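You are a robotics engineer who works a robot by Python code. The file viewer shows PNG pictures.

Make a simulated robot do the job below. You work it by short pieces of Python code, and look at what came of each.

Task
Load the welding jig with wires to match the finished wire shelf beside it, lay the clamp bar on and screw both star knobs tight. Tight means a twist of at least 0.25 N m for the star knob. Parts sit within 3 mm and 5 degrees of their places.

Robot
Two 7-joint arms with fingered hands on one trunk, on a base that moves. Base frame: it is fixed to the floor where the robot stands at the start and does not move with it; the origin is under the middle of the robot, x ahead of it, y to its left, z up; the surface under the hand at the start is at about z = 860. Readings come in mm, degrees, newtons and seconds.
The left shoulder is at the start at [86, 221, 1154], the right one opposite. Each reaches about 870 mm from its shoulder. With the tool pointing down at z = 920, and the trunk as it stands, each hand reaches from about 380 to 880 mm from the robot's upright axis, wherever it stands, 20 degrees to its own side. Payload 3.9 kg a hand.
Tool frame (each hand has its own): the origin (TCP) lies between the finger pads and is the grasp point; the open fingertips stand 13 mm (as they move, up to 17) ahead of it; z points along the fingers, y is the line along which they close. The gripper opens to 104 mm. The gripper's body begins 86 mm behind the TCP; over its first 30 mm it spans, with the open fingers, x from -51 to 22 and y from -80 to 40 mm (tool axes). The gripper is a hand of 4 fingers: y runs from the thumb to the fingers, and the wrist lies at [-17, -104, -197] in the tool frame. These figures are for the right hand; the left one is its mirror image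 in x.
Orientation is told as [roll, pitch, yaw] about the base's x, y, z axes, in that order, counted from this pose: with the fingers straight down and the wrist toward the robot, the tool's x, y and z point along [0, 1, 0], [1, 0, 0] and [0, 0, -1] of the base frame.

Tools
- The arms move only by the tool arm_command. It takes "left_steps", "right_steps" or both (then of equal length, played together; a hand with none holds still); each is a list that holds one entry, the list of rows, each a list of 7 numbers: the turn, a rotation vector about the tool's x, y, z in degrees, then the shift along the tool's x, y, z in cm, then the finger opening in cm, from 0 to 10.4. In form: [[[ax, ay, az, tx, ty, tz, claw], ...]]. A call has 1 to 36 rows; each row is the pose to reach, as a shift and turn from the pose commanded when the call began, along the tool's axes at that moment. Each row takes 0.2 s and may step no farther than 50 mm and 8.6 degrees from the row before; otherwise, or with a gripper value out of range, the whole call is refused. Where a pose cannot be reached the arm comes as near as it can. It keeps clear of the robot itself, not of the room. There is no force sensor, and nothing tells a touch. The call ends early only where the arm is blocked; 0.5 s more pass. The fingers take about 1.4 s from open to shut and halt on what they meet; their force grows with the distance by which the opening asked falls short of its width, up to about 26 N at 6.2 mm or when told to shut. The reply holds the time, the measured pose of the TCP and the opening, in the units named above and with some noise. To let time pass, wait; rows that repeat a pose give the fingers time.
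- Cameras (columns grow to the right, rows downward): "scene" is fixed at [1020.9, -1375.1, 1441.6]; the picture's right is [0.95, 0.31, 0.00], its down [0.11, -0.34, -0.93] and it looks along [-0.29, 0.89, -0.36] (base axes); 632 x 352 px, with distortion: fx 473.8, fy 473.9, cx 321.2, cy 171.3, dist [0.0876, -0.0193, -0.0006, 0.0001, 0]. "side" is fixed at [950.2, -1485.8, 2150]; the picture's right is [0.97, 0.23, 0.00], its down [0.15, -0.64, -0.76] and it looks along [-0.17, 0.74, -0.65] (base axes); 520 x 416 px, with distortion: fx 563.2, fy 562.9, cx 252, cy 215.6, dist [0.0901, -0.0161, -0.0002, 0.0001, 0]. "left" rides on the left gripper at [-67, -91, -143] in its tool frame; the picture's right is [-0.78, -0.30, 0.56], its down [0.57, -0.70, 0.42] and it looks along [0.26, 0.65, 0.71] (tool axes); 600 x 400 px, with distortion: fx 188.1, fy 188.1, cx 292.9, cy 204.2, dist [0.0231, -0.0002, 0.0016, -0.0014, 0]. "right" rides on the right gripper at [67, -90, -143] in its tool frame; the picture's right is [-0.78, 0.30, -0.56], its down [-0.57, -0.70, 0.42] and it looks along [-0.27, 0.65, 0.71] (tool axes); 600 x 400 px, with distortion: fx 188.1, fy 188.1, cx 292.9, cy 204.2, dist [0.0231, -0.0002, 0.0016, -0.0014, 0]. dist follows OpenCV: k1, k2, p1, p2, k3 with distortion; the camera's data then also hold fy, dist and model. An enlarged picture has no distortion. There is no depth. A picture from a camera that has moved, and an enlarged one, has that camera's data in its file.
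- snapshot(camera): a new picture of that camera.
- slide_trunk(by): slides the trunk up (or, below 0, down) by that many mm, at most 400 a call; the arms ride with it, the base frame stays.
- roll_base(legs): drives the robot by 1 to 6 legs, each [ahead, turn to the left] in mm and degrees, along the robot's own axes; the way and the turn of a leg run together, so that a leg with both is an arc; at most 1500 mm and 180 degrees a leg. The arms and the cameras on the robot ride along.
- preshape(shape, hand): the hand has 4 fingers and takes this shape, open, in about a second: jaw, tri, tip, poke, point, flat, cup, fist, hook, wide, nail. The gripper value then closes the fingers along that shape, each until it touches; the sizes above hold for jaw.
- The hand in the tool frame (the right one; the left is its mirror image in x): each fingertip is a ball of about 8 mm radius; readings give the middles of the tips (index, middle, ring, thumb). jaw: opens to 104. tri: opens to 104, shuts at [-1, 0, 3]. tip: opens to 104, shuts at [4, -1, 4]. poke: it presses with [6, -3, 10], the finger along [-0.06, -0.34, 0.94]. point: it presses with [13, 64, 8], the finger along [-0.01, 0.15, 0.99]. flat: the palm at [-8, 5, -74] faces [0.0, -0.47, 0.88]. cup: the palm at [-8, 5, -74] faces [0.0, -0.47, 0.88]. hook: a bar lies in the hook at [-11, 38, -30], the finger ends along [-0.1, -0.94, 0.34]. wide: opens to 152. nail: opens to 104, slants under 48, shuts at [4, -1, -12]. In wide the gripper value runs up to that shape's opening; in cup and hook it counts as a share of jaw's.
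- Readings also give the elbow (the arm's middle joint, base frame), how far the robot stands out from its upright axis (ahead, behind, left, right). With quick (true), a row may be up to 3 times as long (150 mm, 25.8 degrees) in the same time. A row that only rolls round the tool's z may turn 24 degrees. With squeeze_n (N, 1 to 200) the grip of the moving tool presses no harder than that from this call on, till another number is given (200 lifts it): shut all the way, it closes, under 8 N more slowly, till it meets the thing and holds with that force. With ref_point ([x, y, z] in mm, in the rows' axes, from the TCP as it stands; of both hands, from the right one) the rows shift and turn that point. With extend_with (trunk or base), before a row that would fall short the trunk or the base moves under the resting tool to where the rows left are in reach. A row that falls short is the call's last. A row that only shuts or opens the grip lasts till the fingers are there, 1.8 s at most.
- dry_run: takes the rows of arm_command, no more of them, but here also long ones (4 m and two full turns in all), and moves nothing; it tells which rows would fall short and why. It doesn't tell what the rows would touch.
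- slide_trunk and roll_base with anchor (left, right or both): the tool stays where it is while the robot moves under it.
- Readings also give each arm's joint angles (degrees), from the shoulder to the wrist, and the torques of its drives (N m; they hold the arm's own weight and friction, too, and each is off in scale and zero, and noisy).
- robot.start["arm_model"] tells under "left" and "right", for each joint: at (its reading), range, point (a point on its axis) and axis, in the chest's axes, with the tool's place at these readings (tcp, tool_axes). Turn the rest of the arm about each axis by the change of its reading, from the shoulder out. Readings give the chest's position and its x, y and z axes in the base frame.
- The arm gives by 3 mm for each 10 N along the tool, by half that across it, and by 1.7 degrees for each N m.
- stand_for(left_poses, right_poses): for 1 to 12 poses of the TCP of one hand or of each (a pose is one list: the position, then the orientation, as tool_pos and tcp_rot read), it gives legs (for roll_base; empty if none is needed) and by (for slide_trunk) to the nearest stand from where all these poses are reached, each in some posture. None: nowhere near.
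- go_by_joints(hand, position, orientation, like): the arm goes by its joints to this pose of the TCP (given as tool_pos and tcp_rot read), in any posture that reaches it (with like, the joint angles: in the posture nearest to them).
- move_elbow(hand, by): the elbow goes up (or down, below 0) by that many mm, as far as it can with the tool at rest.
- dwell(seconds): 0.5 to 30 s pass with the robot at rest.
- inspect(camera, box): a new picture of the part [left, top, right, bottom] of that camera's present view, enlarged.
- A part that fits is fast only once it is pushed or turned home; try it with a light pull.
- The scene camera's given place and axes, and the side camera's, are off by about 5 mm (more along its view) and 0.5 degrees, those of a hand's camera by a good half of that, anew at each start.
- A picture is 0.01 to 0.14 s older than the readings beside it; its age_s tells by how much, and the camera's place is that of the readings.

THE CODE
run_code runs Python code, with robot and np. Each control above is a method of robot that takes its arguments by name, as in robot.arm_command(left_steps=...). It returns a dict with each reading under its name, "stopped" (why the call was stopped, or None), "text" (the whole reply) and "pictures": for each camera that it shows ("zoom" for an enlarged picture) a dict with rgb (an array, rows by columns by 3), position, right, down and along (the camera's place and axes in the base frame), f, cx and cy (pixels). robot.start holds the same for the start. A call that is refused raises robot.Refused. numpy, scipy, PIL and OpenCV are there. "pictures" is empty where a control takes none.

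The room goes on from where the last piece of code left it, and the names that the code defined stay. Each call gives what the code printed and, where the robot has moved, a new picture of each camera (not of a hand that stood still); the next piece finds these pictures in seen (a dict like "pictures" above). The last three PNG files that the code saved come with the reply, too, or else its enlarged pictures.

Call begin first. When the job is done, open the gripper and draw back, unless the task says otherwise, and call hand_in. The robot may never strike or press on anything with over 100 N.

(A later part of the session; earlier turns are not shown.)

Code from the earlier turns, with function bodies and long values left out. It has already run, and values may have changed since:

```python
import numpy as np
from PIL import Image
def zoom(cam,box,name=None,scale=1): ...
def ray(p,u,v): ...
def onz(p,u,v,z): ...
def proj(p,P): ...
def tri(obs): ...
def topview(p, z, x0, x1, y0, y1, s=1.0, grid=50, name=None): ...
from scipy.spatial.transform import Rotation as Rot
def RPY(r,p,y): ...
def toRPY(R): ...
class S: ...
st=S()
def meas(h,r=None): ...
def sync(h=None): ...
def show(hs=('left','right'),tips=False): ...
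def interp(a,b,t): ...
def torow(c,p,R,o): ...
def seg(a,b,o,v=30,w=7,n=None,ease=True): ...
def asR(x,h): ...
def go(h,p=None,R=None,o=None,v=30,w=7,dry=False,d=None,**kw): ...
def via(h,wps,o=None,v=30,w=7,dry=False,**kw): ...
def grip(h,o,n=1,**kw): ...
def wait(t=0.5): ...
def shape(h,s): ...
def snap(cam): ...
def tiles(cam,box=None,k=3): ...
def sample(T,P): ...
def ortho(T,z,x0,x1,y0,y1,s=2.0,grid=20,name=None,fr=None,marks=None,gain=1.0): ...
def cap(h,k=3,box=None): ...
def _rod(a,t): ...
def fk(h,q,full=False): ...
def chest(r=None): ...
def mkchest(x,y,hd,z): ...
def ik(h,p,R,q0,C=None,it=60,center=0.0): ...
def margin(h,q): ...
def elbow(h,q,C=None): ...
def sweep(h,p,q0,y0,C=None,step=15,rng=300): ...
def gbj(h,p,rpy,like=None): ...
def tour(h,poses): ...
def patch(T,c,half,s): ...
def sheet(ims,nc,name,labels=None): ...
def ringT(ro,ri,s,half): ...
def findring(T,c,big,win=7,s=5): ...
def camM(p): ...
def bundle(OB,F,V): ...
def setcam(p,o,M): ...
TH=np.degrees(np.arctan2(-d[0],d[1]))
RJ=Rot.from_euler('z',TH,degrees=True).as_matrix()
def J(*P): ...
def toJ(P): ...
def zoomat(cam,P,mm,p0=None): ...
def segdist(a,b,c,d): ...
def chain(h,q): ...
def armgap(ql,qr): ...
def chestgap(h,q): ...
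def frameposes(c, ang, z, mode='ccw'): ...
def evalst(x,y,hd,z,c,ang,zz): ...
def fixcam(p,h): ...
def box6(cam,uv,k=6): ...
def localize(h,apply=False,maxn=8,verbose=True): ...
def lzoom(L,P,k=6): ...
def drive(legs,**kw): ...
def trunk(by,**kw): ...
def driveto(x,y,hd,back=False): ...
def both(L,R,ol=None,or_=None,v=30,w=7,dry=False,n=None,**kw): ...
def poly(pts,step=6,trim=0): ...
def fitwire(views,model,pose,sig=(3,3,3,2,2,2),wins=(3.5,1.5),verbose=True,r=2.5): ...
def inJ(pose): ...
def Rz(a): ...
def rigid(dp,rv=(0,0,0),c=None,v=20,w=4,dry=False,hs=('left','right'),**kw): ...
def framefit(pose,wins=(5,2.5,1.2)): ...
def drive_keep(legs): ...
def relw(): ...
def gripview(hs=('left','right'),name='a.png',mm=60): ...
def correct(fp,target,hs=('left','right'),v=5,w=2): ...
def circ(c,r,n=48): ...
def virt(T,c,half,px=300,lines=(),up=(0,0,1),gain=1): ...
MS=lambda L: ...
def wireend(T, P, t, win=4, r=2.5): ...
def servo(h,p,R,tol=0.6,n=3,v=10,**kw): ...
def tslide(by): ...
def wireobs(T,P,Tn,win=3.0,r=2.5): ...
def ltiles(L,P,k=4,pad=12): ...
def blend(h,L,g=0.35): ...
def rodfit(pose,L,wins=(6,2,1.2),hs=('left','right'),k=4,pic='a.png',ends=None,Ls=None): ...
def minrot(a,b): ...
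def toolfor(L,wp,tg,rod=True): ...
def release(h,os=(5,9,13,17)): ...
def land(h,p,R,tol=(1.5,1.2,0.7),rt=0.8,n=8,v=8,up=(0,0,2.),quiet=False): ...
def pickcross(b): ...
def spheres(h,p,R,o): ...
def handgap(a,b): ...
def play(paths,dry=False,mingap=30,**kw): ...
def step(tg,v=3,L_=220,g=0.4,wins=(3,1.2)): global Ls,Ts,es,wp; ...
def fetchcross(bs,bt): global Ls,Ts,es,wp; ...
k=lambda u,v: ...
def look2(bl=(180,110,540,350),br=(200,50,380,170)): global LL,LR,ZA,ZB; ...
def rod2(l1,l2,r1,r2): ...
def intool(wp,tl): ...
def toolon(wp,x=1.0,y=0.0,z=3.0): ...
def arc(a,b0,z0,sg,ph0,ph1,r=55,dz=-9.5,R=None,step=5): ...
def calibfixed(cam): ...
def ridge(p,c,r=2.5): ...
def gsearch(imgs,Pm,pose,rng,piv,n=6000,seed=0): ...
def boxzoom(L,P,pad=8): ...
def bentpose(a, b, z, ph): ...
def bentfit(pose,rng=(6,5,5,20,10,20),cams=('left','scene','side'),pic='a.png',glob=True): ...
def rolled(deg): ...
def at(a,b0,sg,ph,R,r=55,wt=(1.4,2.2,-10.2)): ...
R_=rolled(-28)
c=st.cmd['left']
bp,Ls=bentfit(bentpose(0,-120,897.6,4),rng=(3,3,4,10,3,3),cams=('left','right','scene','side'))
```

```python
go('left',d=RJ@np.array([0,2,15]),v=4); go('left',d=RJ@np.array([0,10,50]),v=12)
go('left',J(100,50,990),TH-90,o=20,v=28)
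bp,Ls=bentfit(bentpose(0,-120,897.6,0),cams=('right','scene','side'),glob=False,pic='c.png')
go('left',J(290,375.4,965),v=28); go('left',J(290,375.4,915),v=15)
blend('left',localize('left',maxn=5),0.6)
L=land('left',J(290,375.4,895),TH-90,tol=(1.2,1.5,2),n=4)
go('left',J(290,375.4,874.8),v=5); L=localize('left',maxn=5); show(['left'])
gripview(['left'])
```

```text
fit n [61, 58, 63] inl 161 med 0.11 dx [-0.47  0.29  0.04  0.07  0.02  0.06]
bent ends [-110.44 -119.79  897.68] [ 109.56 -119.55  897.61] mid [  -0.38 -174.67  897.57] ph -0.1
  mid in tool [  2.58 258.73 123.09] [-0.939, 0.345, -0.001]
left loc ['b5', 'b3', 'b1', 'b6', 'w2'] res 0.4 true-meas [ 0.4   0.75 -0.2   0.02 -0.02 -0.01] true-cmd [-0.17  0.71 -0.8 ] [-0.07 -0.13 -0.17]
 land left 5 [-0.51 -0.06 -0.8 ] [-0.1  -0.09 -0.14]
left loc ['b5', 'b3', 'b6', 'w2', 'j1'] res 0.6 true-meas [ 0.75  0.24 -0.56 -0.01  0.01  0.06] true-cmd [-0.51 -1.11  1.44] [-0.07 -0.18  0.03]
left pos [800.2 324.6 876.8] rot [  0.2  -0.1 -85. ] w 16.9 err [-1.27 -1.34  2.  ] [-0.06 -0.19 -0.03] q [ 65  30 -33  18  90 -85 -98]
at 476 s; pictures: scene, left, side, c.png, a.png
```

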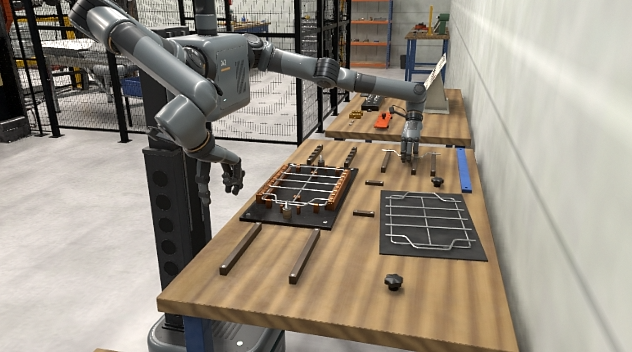

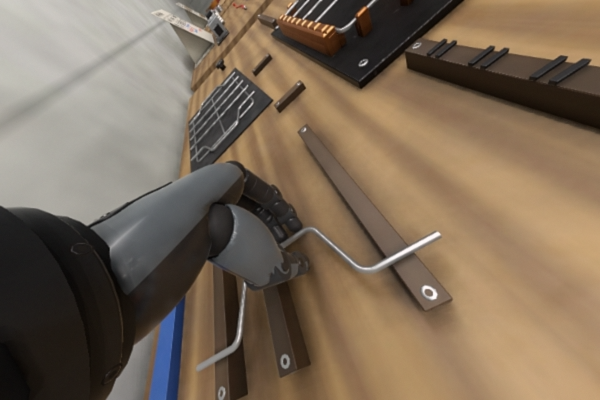

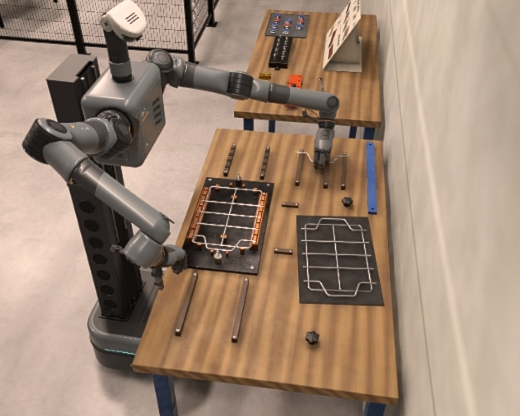

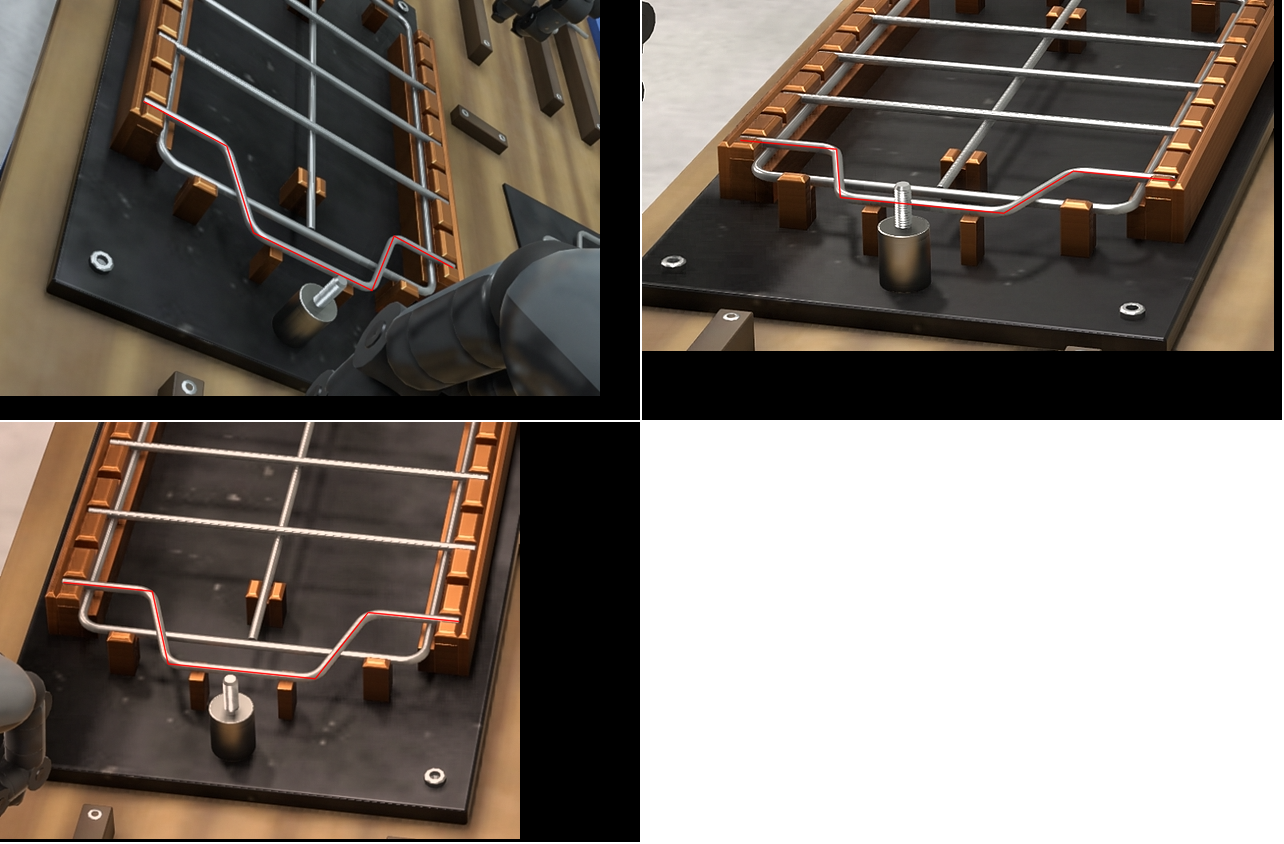

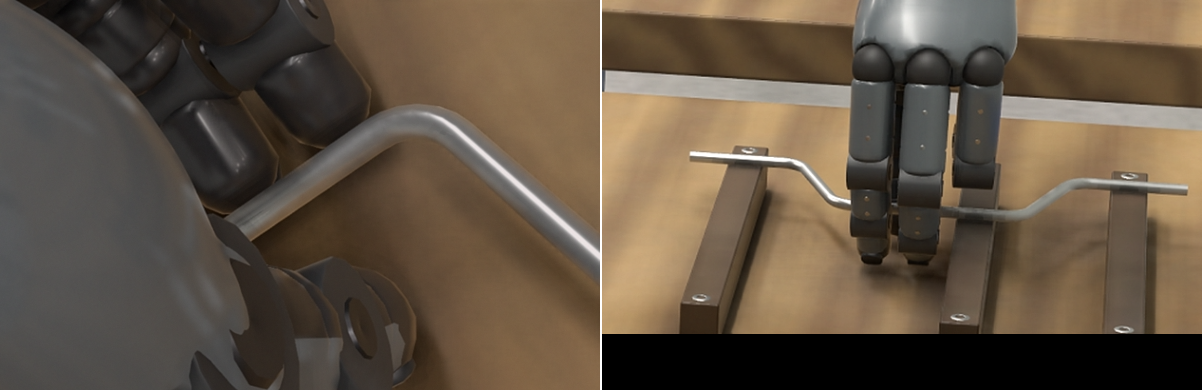

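```python
go('left',d=[0,0,30],v=8)
old=dict(st.cmd); st.last=robot.slide_trunk(by=-60.,anchor='both'); print(st.last['chest position']); wait(0.5); sync()
L=localize('left',apply=True,maxn=5)
print(via('left',[(J(290,375.4,873),None),(J(300,430,925),None),(J(300,430,995),None)],dry=True)['text'][:300])
L=land('left',J(290,375.4,895),TH-90,tol=(1.2,1.5,2),n=4)
L=land('left',J(290,375.4,875),TH-90,tol=(1.8,2.0,1.3),n=4,v=5); show(['left'])
play({'left':[(*st.cmd['left'],o) for o in (14,9,5)]}); grip('left',0,squeeze_n=5); show(['left'],tips=True)
arc((290,290),430.4,882.6,-1,0,45); wait(0.5)
bp,Ls=bentfit(bentpose(300.3,430,882.6,45))
```

```text
[144.6, -1.1, 1184.3]
left loc ['b5', 'b3', 'b1', 'b6', 'w2'] res 0.6 true-meas [ 1.26 -0.94  0.14 -0.04  0.    0.02] true-cmd [ 1.26 -0.94  0.14] [-0.04  0.   -0.08]
left hand would fall short: row 7, 8 (row 7: the arm is stretched; short by 10.0 mm and 0.0 degrees; another posture of the arm reaches the last pose; with extend_with the robot looks for a place from which the rows are in reach)
left fingertips at the last pose, as now bent (base frame): [[798.0, 3
 land left 5 [-0.95  1.55  1.2 ] [-0.14  0.21  0.08]
 land left 5 [-1.    0.84  0.12] [-0.14  0.22  0.08]
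 land left 5 [-0.16 -0.07 -0.16] [-0.2   0.24  0.04]
left pos [800.8 326.8 874.2] rot [ -0.2  -0.1 -84.9] w 16.9 err [-0.63  0.87 -0.77] [-0.08  0.14  0.04] q [ 58  39 -29  42  90 -90 -84]
left pos [800.8 326.8 874.3] rot [ -0.2  -0.1 -84.9] w 0.0 err [-0.63  0.87 -0.67] [-0.08  0.14  0.04] q [ 58  39 -29  42  90 -90 -84]
   tips [[-7.0, 5.8, 4.0], [11.0, 5.3, 3.5], [30.7, -6.8, -54.5], [0.2, -5.8, 3.9]] tq [19.4, 5.26, 4.86, 3.02, 0.0, 0.01, 0.0]
left loc ['b5', 'b3', 'b1', 'b6', 'w2'] res 0.5 true-meas [-0.22  0.75 -0.14  0.03  0.01 -0.04] true-cmd [-1.65 -1.24 -0.83] [ 0.44  0.3  -0.11]
fit n [50, 31, 23] inl 81 med 0.15 dx [ 1.46 -0.31 -1.59 -1.5   0.04  0.54]
bent ends [190.75 427.12 882.54] [410.75 426.88 882.68] mid [300.69 390.05 923.34] ph 47.8
  mid in tool [ 12.39   0.26 -12.25] [1.0, -0.001, -0.006]
at 491 s; pictures: scene, left, side, a.png
```

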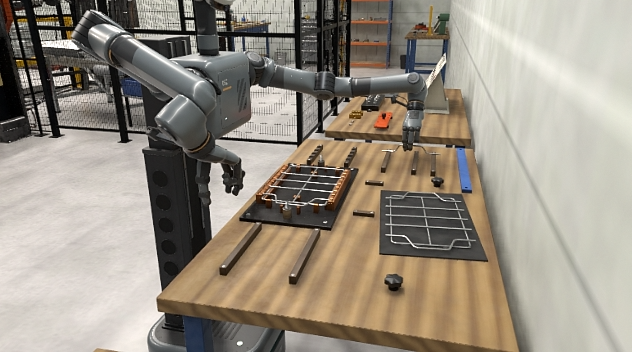

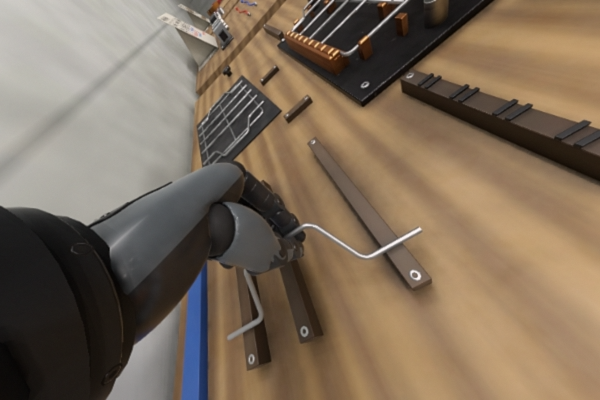

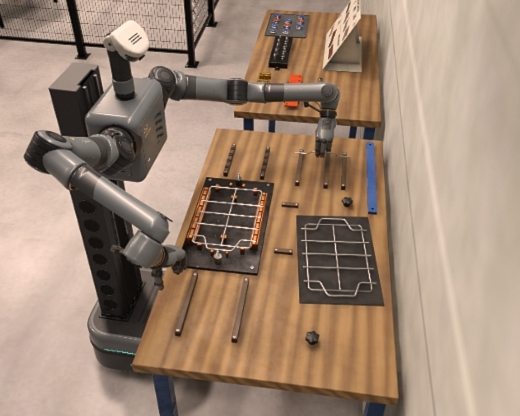

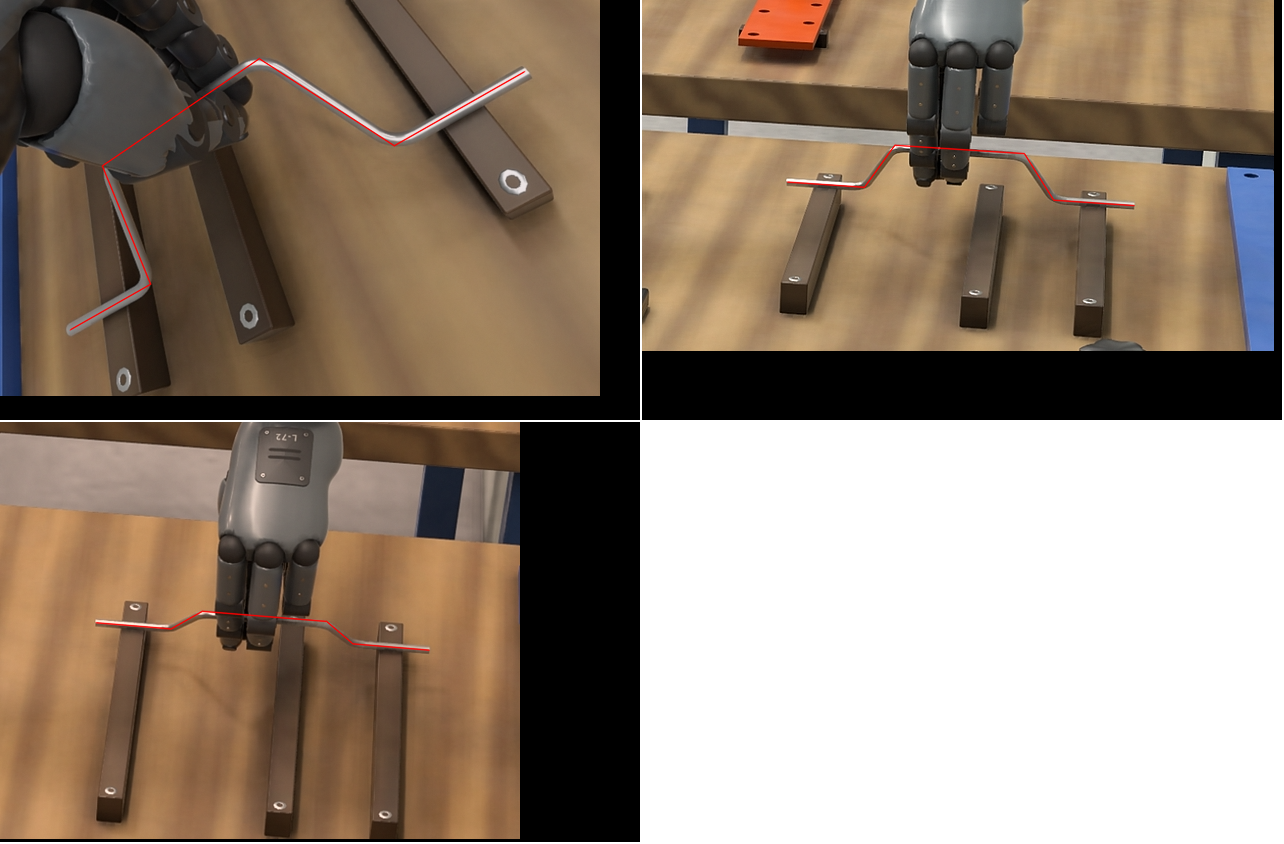

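```python
blend('left',Ls[0],0.3)
print(via('left',[(J(290,412,926),None),(J(300,412,922),None),(J(300,410,945),None),(J(250,350,995),None)],dry=True)['text'][:200])
go('left',J(290,402,921),v=4); go('left',J(290,412,927.5),v=2.5); go('left',J(290,414,923.5),v=2); go('left',J(299.5,414,923.5),v=2); wait(0.5)
bp,Ls=bentfit(bentpose(300.3,415,882.6,88),pic='b.png')
go('left',J(299.5,412,944),v=3); wait(1.0)
bp,Ls=bentfit(bentpose(300.3,412,899,90)); show(['left'],tips=True)
```

```text
every row is in reach
left fingertips at the last pose, as now bent (base frame): [[757.0, 291.0, 991.0], [774.0, 294.0, 992.0], [792.0, 305.0, 1058.0], [763.0, 302.0, 992.0]]
left loc ['b5', 'b3', 'b1', 'b6', 'b4'] res 0.5 true-meas [-0.07 -0.   -0.43 -0.02  0.07  0.15] true-cmd [-1.9  -0.84  0.47] [0.26 0.27 0.12]
fit n [40, 44, 26] inl 98 med 0.14 dx [ 0.65  0.07 -1.77  0.01 -0.4  -0.62]
bent ends [190.55 421.6  882.07] [410.54 423.41 882.92] mid [300.43 411.83 936.45] ph 78.8
  mid in tool [  2.81   1.43 -12.5 ] [1.0, -0.007, -0.01]
left loc ['b5', 'b3', 'b1', 'b6', 'b4'] res 0.5 true-meas [ 0.86  0.09 -0.   -0.01 -0.03 -0.02] true-cmd [ 0.86 -1.45 -0.3 ] [ 0.27  0.17 -0.05]
fit n [33, 48, 19] inl 88 med 0.12 dx [ 0.75 -0.21 -1.49  0.39 -0.36 -0.8 ]
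bent ends [189.09 418.   901.73] [408.55 404.98 893.25] mid [300.85 410.   952.43] ph 88.5
  mid in tool [ 0.58  0.42 -8.74] [0.998, 0.058, 0.033]
left pos [807.7 361.7 943.7] rot [ -0.3   0.4 -85. ] w 0.0 err [-0.   -1.54 -0.3 ] [ 0.28  0.2  -0.03] q [ 70  41 -32  31  93 -96 -87]
   tips [[-7.0, 5.8, 4.0], [11.0, 3.9, 2.8], [30.0, -4.8, -62.7], [0.2, -5.8, 3.9]] tq [20.21, 5.45, 3.94, 2.84, -0.01, -0.08, 0.01]
at 502 s; pictures: scene, left, side, b.png, a.png
```

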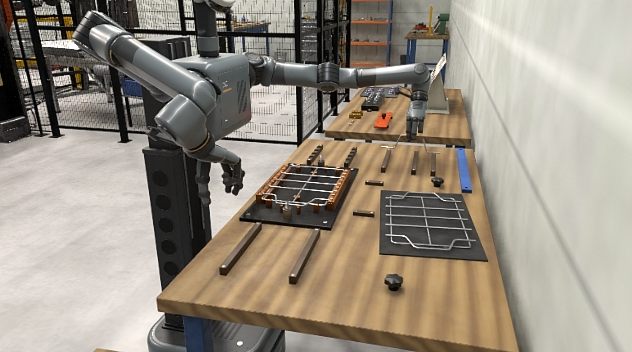

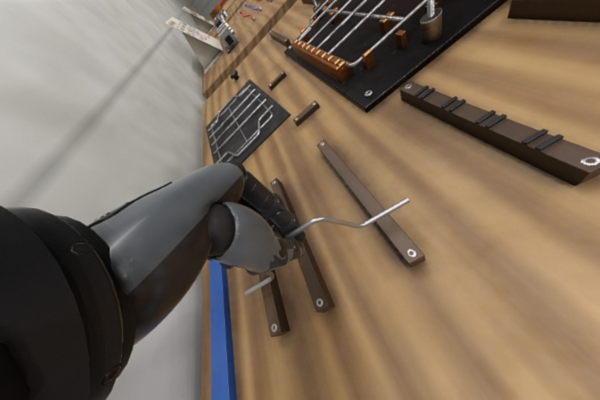

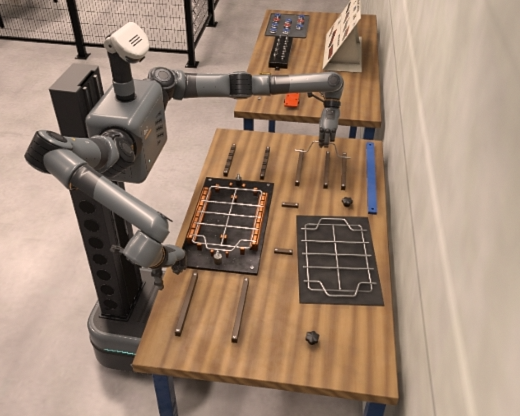

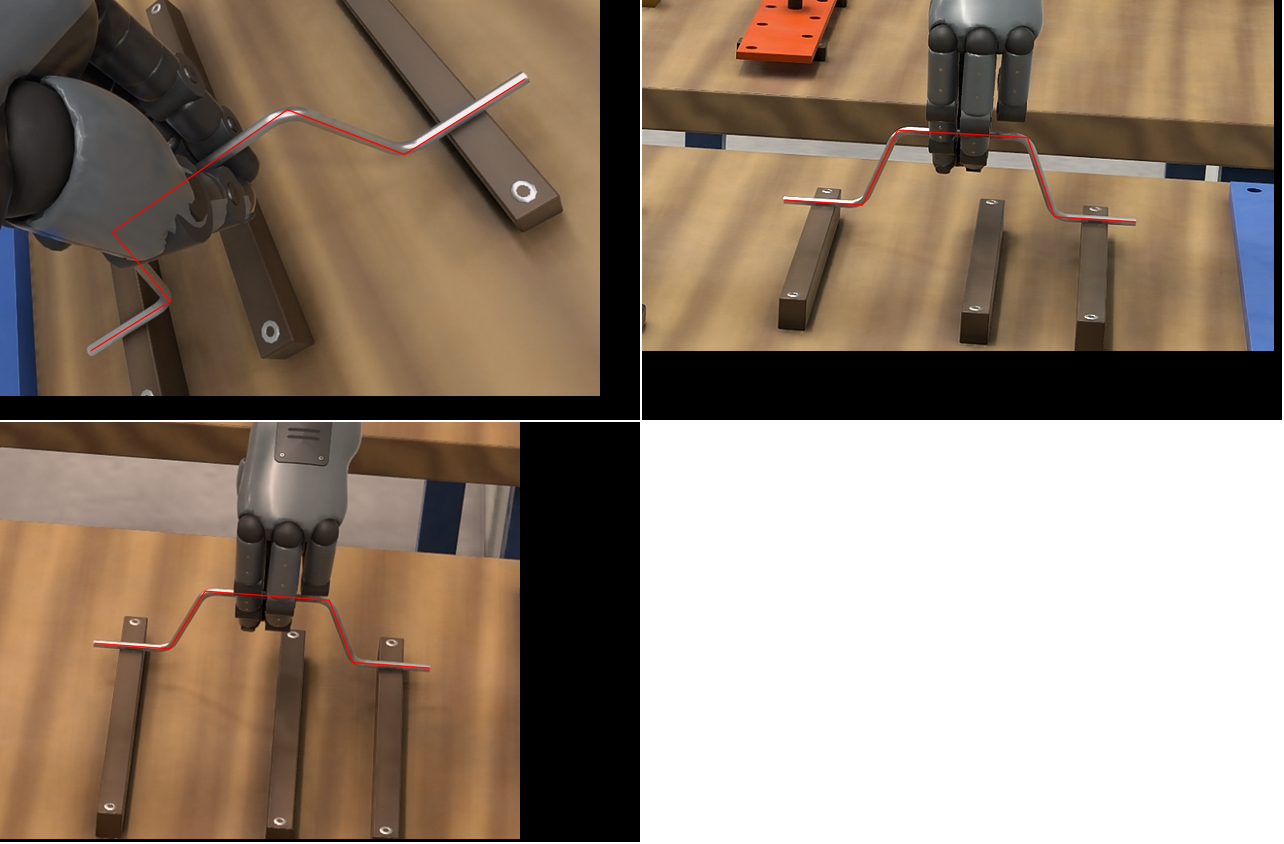

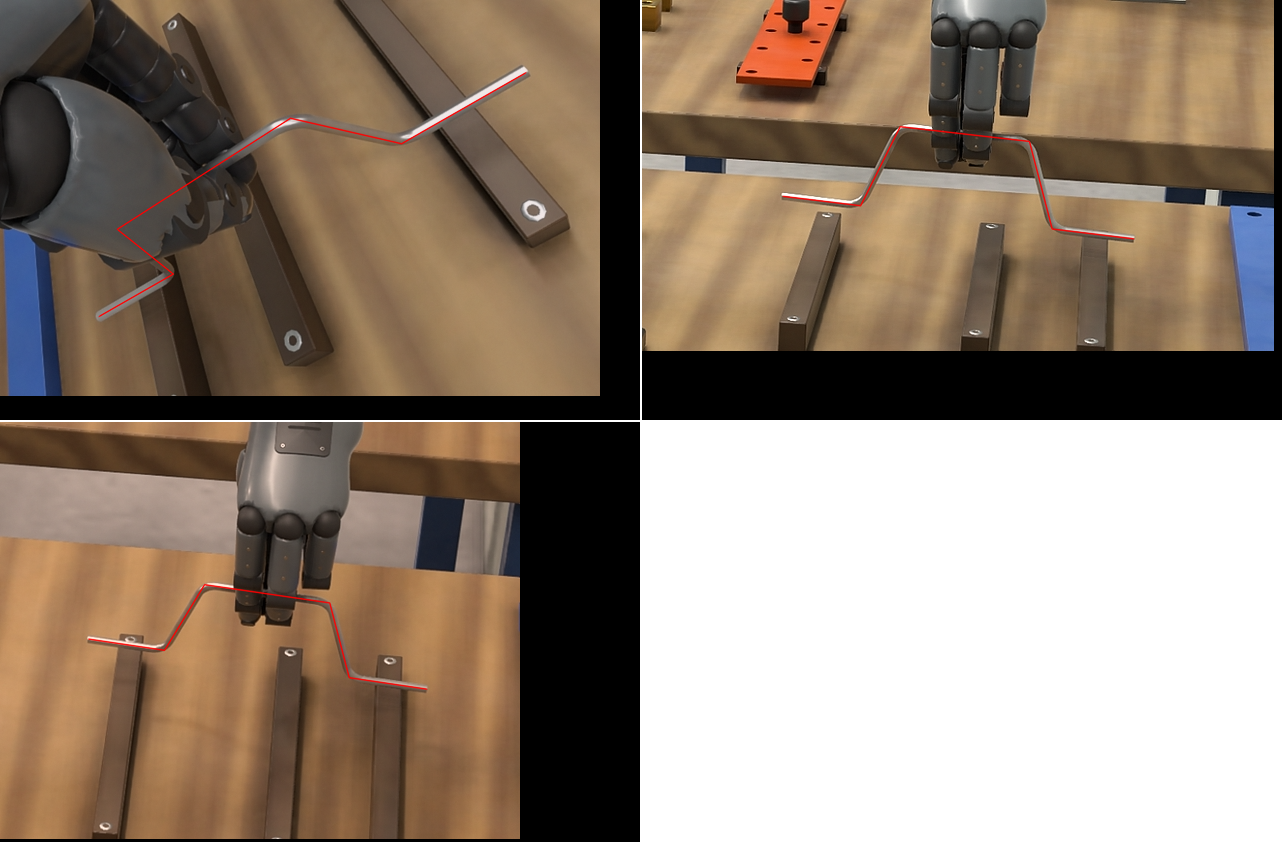

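```python
tslide(70); 
print(via('left',[(J(0,120,1000),TH-86),(J(0,120,940),None),(J(0,175,903),rolled(14))],dry=True)['text'][:300])
go('left',J(0,120,1000),TH-86,v=18)
go('right',J(-50,-250,1020),TH+80)
tg=bentpose(0,120,914,90); tp,tR=toolfor(Ls[0],bp,tg); go('left',tp,tR,v=8,w=2); wait(1.0)
bp,Ls=bentfit(tg,cams=('left','right','scene','side')); show(['left'],tips=True)
```

```text
every row is in reach
left fingertips at the last pose, as now bent (base frame): [[524.0, 95.0, 897.0], [541.0, 98.0, 898.0], [561.0, 93.0, 965.0], [530.0, 106.0, 900.0]]
left loc ['j4', 'j1', 's2', 's1', 'j3'] res 0.5 true-meas [ 0.89  0.21  0.34 -0.03 -0.03  0.05] true-cmd [ 1.62 -1.38 -0.19] [ 0.07 -0.18  0.26]
fit n [41, 45, 58, 49] inl 148 med 0.17 dx [-0.01  0.19 -1.71  1.3  -0.07 -0.21]
bent ends [-108.66  115.68  913.17] [111.33 116.56 913.82] mid [  1.18 115.58 968.49] ph 89.4
  mid in tool [ 0.19  1.87 -8.47] [0.998, 0.059, 0.034]
left pos [535.6  43.4 959.7] rot [  2.1   0.4 -81.4] w 0.0 err [ 0.73 -1.58 -0.53] [ 0.1  -0.15  0.21] q [ 27  53 -45 138  63 -68 -11]
   tips [[-7.0, 5.8, 4.0], [11.0, 3.9, 2.8], [30.0, -4.8, -62.7], [0.2, -5.8, 3.9]] tq [9.96, 1.97, 7.03, 3.09, -0.72, 0.89, 0.01]
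at 514 s; pictures: scene, right, left, side, a.png
```

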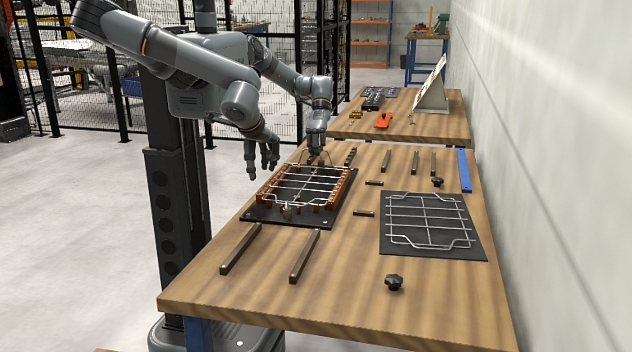

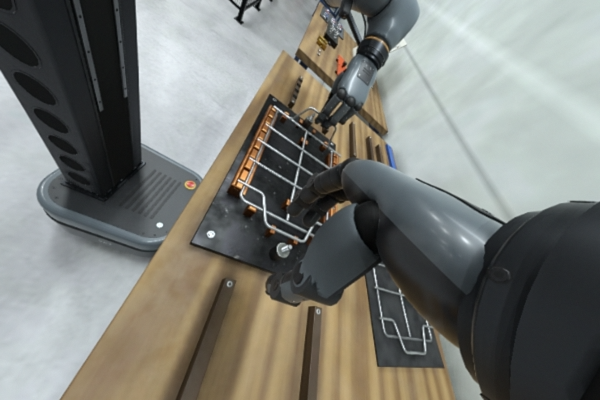

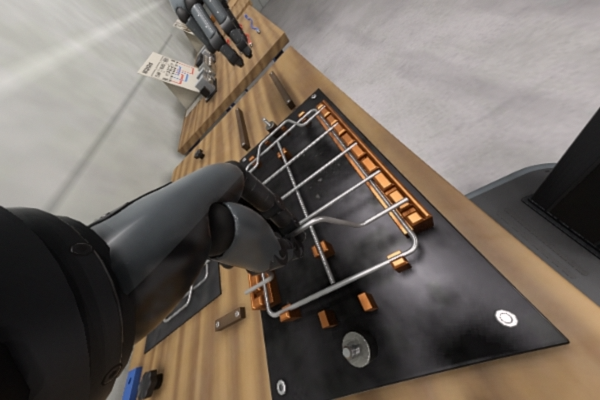

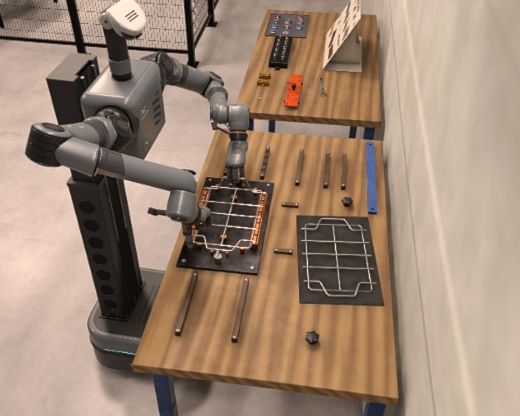

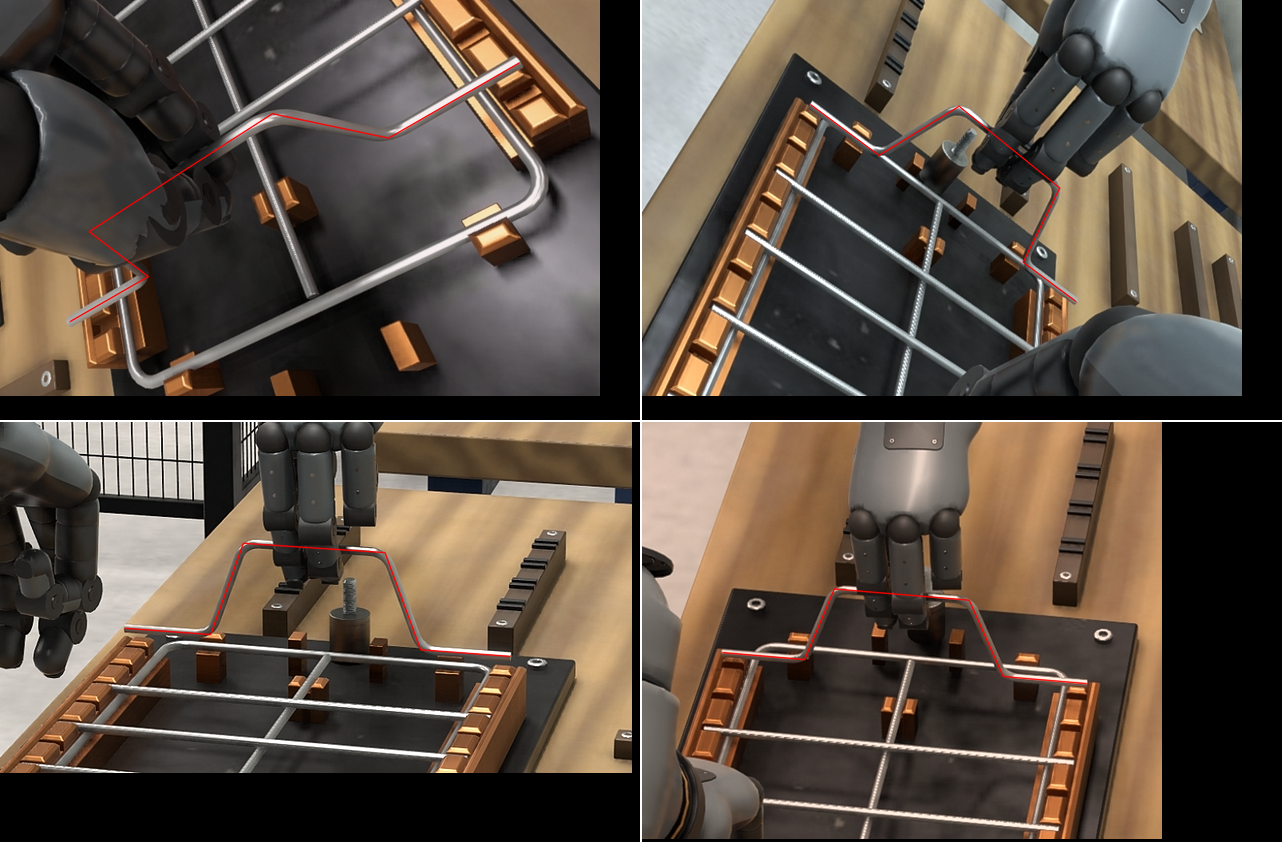

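```python
blend('left',Ls[0],0.5)
tg=bentpose(0,120,908,90); tp,tR=toolfor(Ls[0],bp,tg); go('left',tp,tR,v=2.5,w=2); wait(1.0)
bp,Ls=bentfit(tg,rng=(4,4,4,8,5,5),cams=('left','right','scene','side'))
e=toJ(bp[0])-[0,120,908]
if np.abs(e[:2]).max()<2.5:
    blend('left',Ls[0],0.35)
    tg=bentpose(0,120,896.5,90); tp,tR=toolfor(Ls[0],bp,tg); go('left',tp,tR,v=2.5); wait(0.5)
    bp,Ls=bentfit(bentpose(0,120,897.6,90),rng=(4,4,5,8,5,5),cams=('left','right','scene','side')); show(['left'],tips=True)
```

```text
left loc ['j4', 'j1', 's2', 's1', 'j3'] res 0.5 true-meas [-0.05 -0.54  0.35 -0.07  0.04 -0.02] true-cmd [-1.41 -0.21 -0.09] [-0.02 -0.1   0.15]
fit n [42, 40, 55, 47] inl 146 med 0.18 dx [-0.    0.03 -1.71  0.92 -0.09 -0.08]
bent ends [-109.36  118.85  907.59] [110.63 120.39 908.29] mid [  0.46 119.35 962.94] ph 89.7
  mid in tool [ 2.08  2.02 -8.43] [0.998, 0.054, 0.032]
left loc ['j4', 'j1', 's2', 's1'] res 0.8 true-meas [ 1.94 -2.01 -0.43 -0.08 -0.02  0.02] true-cmd [ 2.   -2.82 -0.75] [-0.03  0.06  0.04]
fit n [41, 33, 45, 41] inl 127 med 0.17 dx [-0.07 -0.07 -1.72  0.74 -0.18 -0.45]
bent ends [-109.92  120.37  897.01] [110.08 119.58 897.98] mid [ -0.17 118.65 952.48] ph 88.6
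  mid in tool [  0.32   0.01 -10.2 ] [0.998, 0.059, 0.027]
left pos [533.1  46.7 942.7] rot [  1.8   0.4 -81.8] w 0.0 err [ 0.06 -0.81 -0.32] [0.04 0.08 0.02] q [ 26  53 -46 136  62 -66 -13]
   tips [[-7.0, 5.8, 4.0], [11.0, 3.9, 2.8], [30.0, -4.8, -62.7], [0.2, -5.8, 3.9]] tq [9.7, 1.87, 6.88, 3.25, -0.71, 0.83, -0.01]
at 520 s; pictures: scene, left, side, a.png
```

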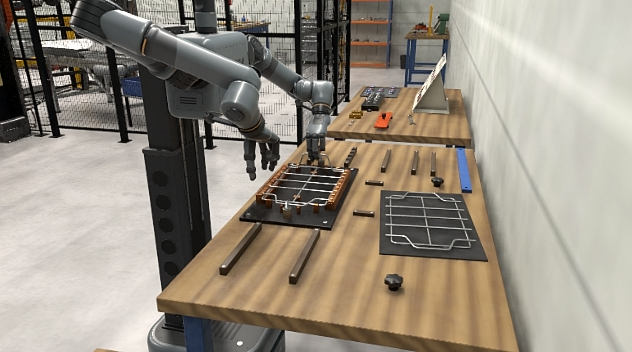

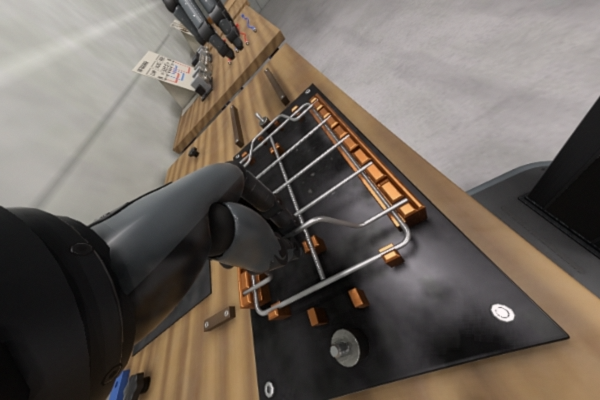

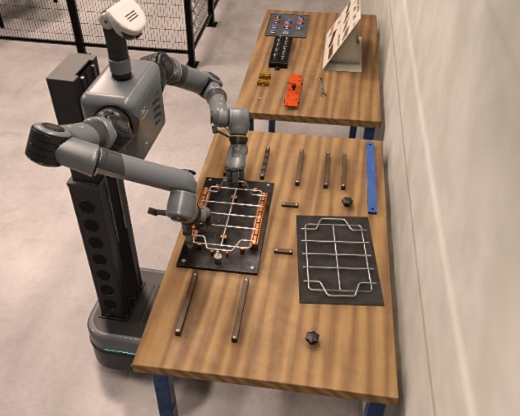

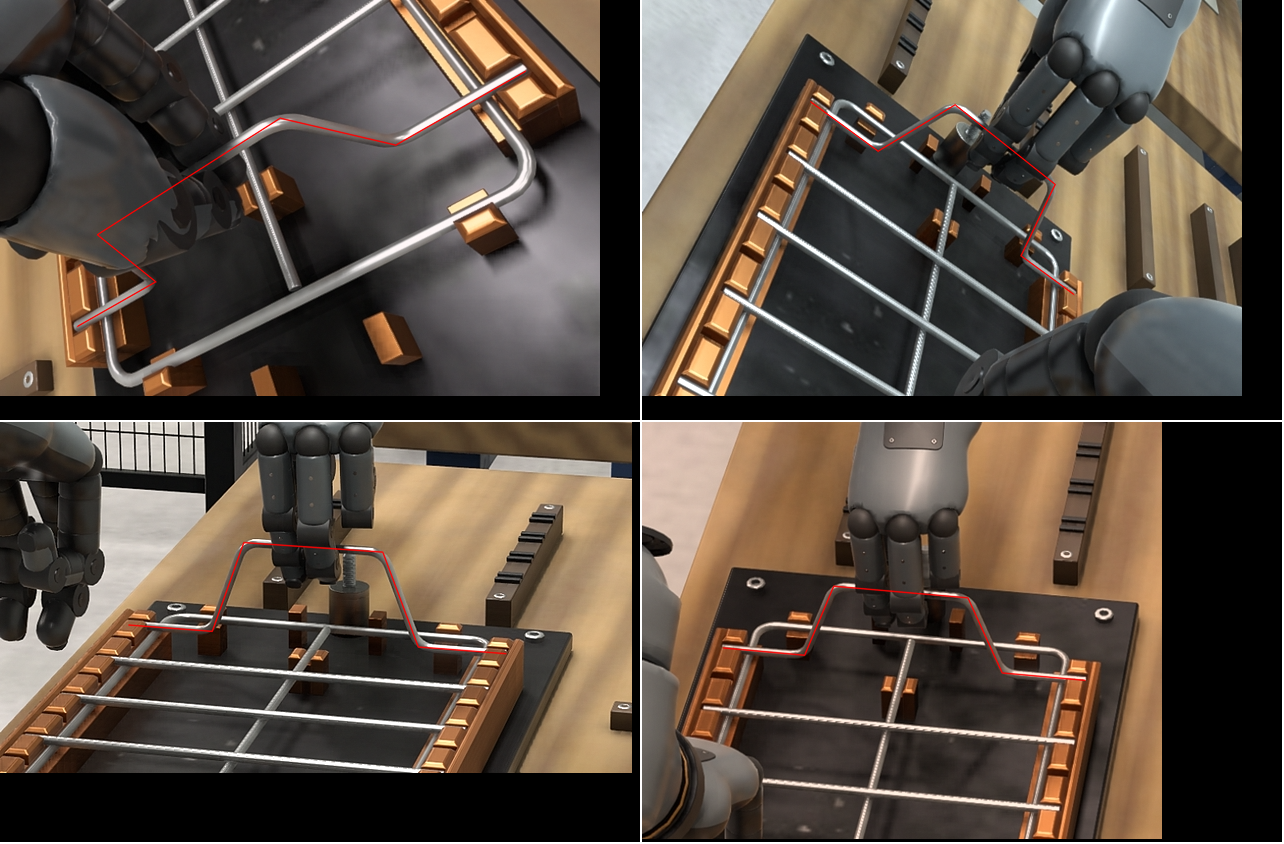

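```python
blend('left',Ls[0],0.2)
c=st.cmd['left']; R_=rolled(15); phs=np.linspace(88,20,20); P=[]
for i,ph in enumerate(phs):
    Ri=interp(c,(c[0],R_),min(1,(i+1)/14))[1]; P.append((at(-0.3,120,1,ph,Ri,r=53.7,wt=(1.0,0.8,-10.3)),Ri,0))
play({'left':P}); wait(0.5)
bp,Ls=bentfit(bentpose(0,120,897.6,160),rng=(3,3,4,6,3,3),cams=('left','right','scene','side')); show(['left'],tips=True); print(toJ(Ls[0]['tool'][0]))
```

```text
left loc ['w4', 'j4', 'w2', 'j1'] res 0.7 true-meas [ 0.23  1.11 -0.54 -0.01  0.01  0.06] true-cmd [-1.81  0.97 -2.06] [ 0.2  -0.1   0.13]
fit n [33, 45, 47, 42] inl 128 med 0.19 dx [-0.07 -0.99 -1.07 -0.87 -0.55 -0.83]
bent ends [-109.77  119.77  897.36] [110.23 119.96 897.7 ] mid [  0.15 171.4  916.74] ph 159.6
  mid in tool [  3.2    0.22 -13.18] [1.0, 0.019, 0.0]
left pos [527.   99.4 904.6] rot [  0.4  15.3 -83.8] w 0.0 err [-2.04 -0.14 -1.52] [ 0.31 -0.09  0.08] q [ 30  55 -52 133  61 -75 -14]
   tips [[-7.0, 5.8, 4.0], [11.0, 3.9, 2.8], [30.0, -4.8, -62.7], [0.2, -5.8, 3.9]] tq [10.27, 2.3, 7.31, 3.06, -0.71, 0.61, -0.03]
[ -3.03 175.01 904.06]
at 526 s; pictures: scene, left, side, a.png
```

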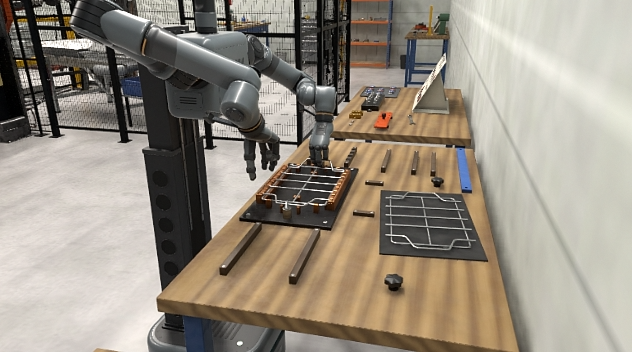

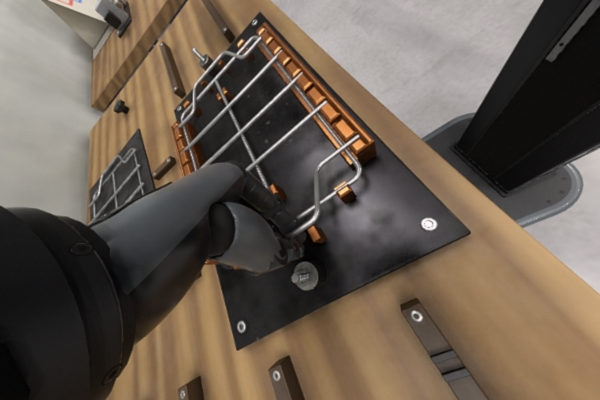

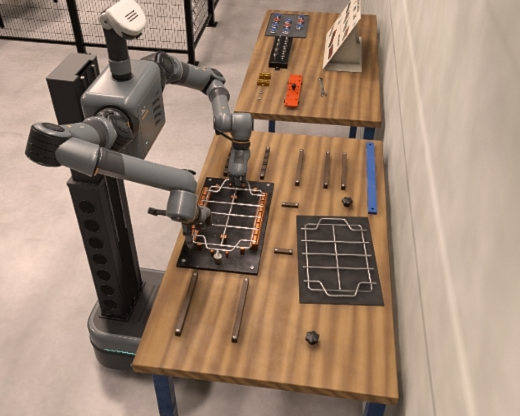

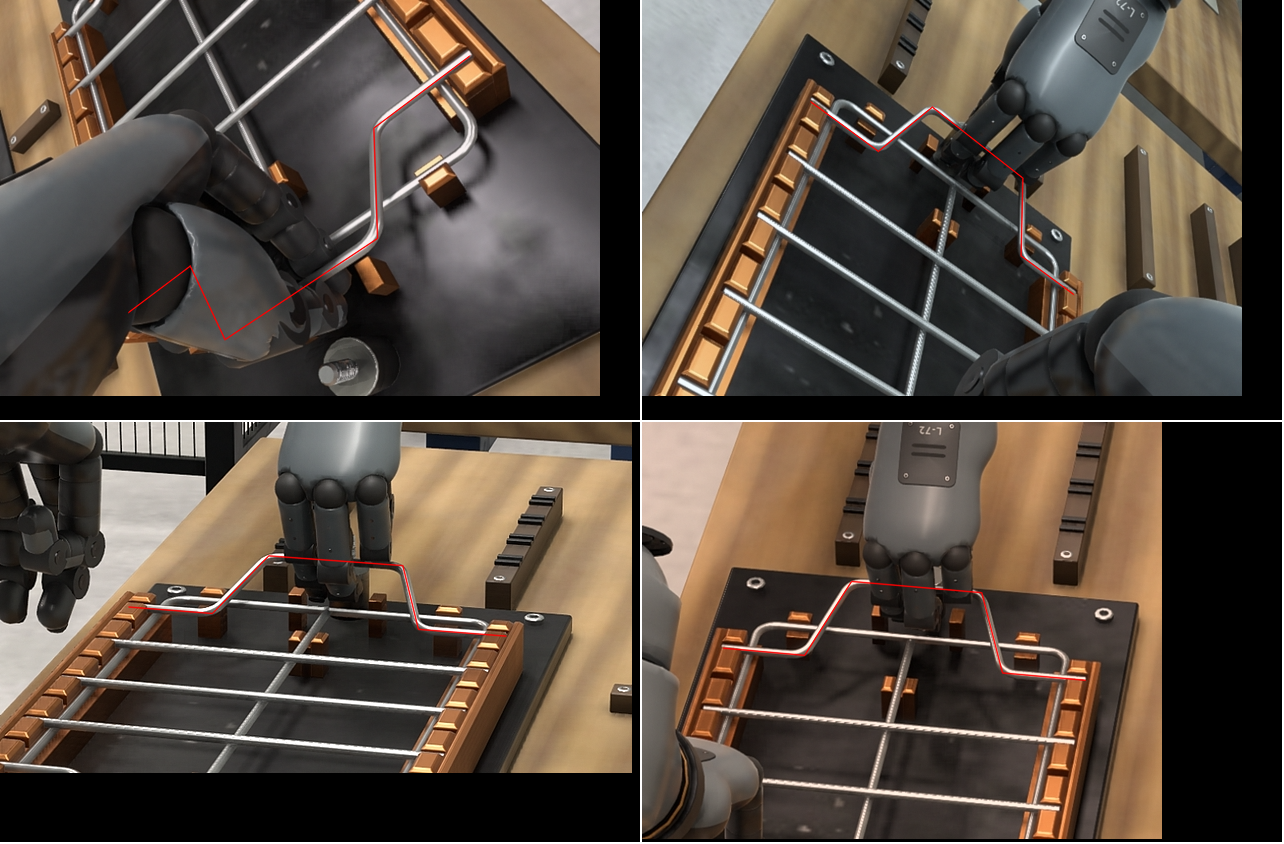

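```python
go('left',d=RJ@np.array([0.5,-1.0,-0.5]),v=2)
play({'left':[(*st.cmd['left'],o) for o in (3.2,3.2,6.4,6.4,9.6,9.6,12.8)]}); wait(0.8); show(['left'],tips=True)
bp,Ls=bentfit(bentpose(0,120,897.6,176),rng=(3,3,4,10,3,3),cams=('left','right','scene','side'))
if abs(toJ(bp[0]+bp[1]@[0,-55,0])[2]-897.6)<1.5:
    go('left',d=RJ@np.array([0,-1,15]),v=4); go('left',d=RJ@np.array([0,-5,60]),v=12)
    go('left',J(60,260,1010),TH-90,o=40)
    bp,Ls=bentfit(bentpose(0,120,897.6,180),cams=('left','right','scene','side'),glob=False)
```

```text
left pos [529.3  99.4 907.5] rot [  0.4  15.1 -83.7] w 13.7 err [-0.33  0.81  1.88] [ 0.12 -0.12  0.18] q [ 30  55 -52 134  61 -75 -14]
   tips [[-8.1, 13.9, 3.5], [10.9, 14.3, 2.8], [30.0, -7.6, -54.1], [0.1, -13.2, 3.4]] tq [9.01, 2.64, 5.78, 2.23, -0.57, 0.09, -0.01]
left loc ['w4', 'j4', 'w2', 'j1'] res 0.7 true-meas [ 0.89  0.33 -0.4  -0.01  0.01  0.06] true-cmd [-0.14  0.04  0.08] [ 0.12 -0.2   0.31]
fit n [34, 49, 52, 42] inl 139 med 0.13 dx [ 0.18  0.41 -1.55  0.09  0.19  0.13]
bent ends [-110.1   120.67  897.38] [109.9  120.57 897.72] mid [ -0.07 175.62 897.69] ph 179.9
  mid in tool [ 0.87 -0.49  8.43] [1.0, 0.024, 0.001]
left loc ['w4', 'w2', 'j4', 'j1', 'b6'] res 0.6 true-meas [-0.05  0.14 -0.34  0.03 -0.   -0.02] true-cmd [-0.98 -0.19 -1.54] [0.12 0.21 0.13]
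fit n [54, 57, 58, 59] inl 198 med 0.1 dx [-0.06  0.4   0.09 -0.07 -0.    0.16]
bent ends [-110.02  120.09  897.7 ] [109.98 120.72 897.68] mid [ -0.18 175.4  897.62] ph -179.9
  mid in tool [-59.    84.62 110.84] [1.0, -0.001, -0.003]
at 536 s; pictures: scene, left, side, a.png
```

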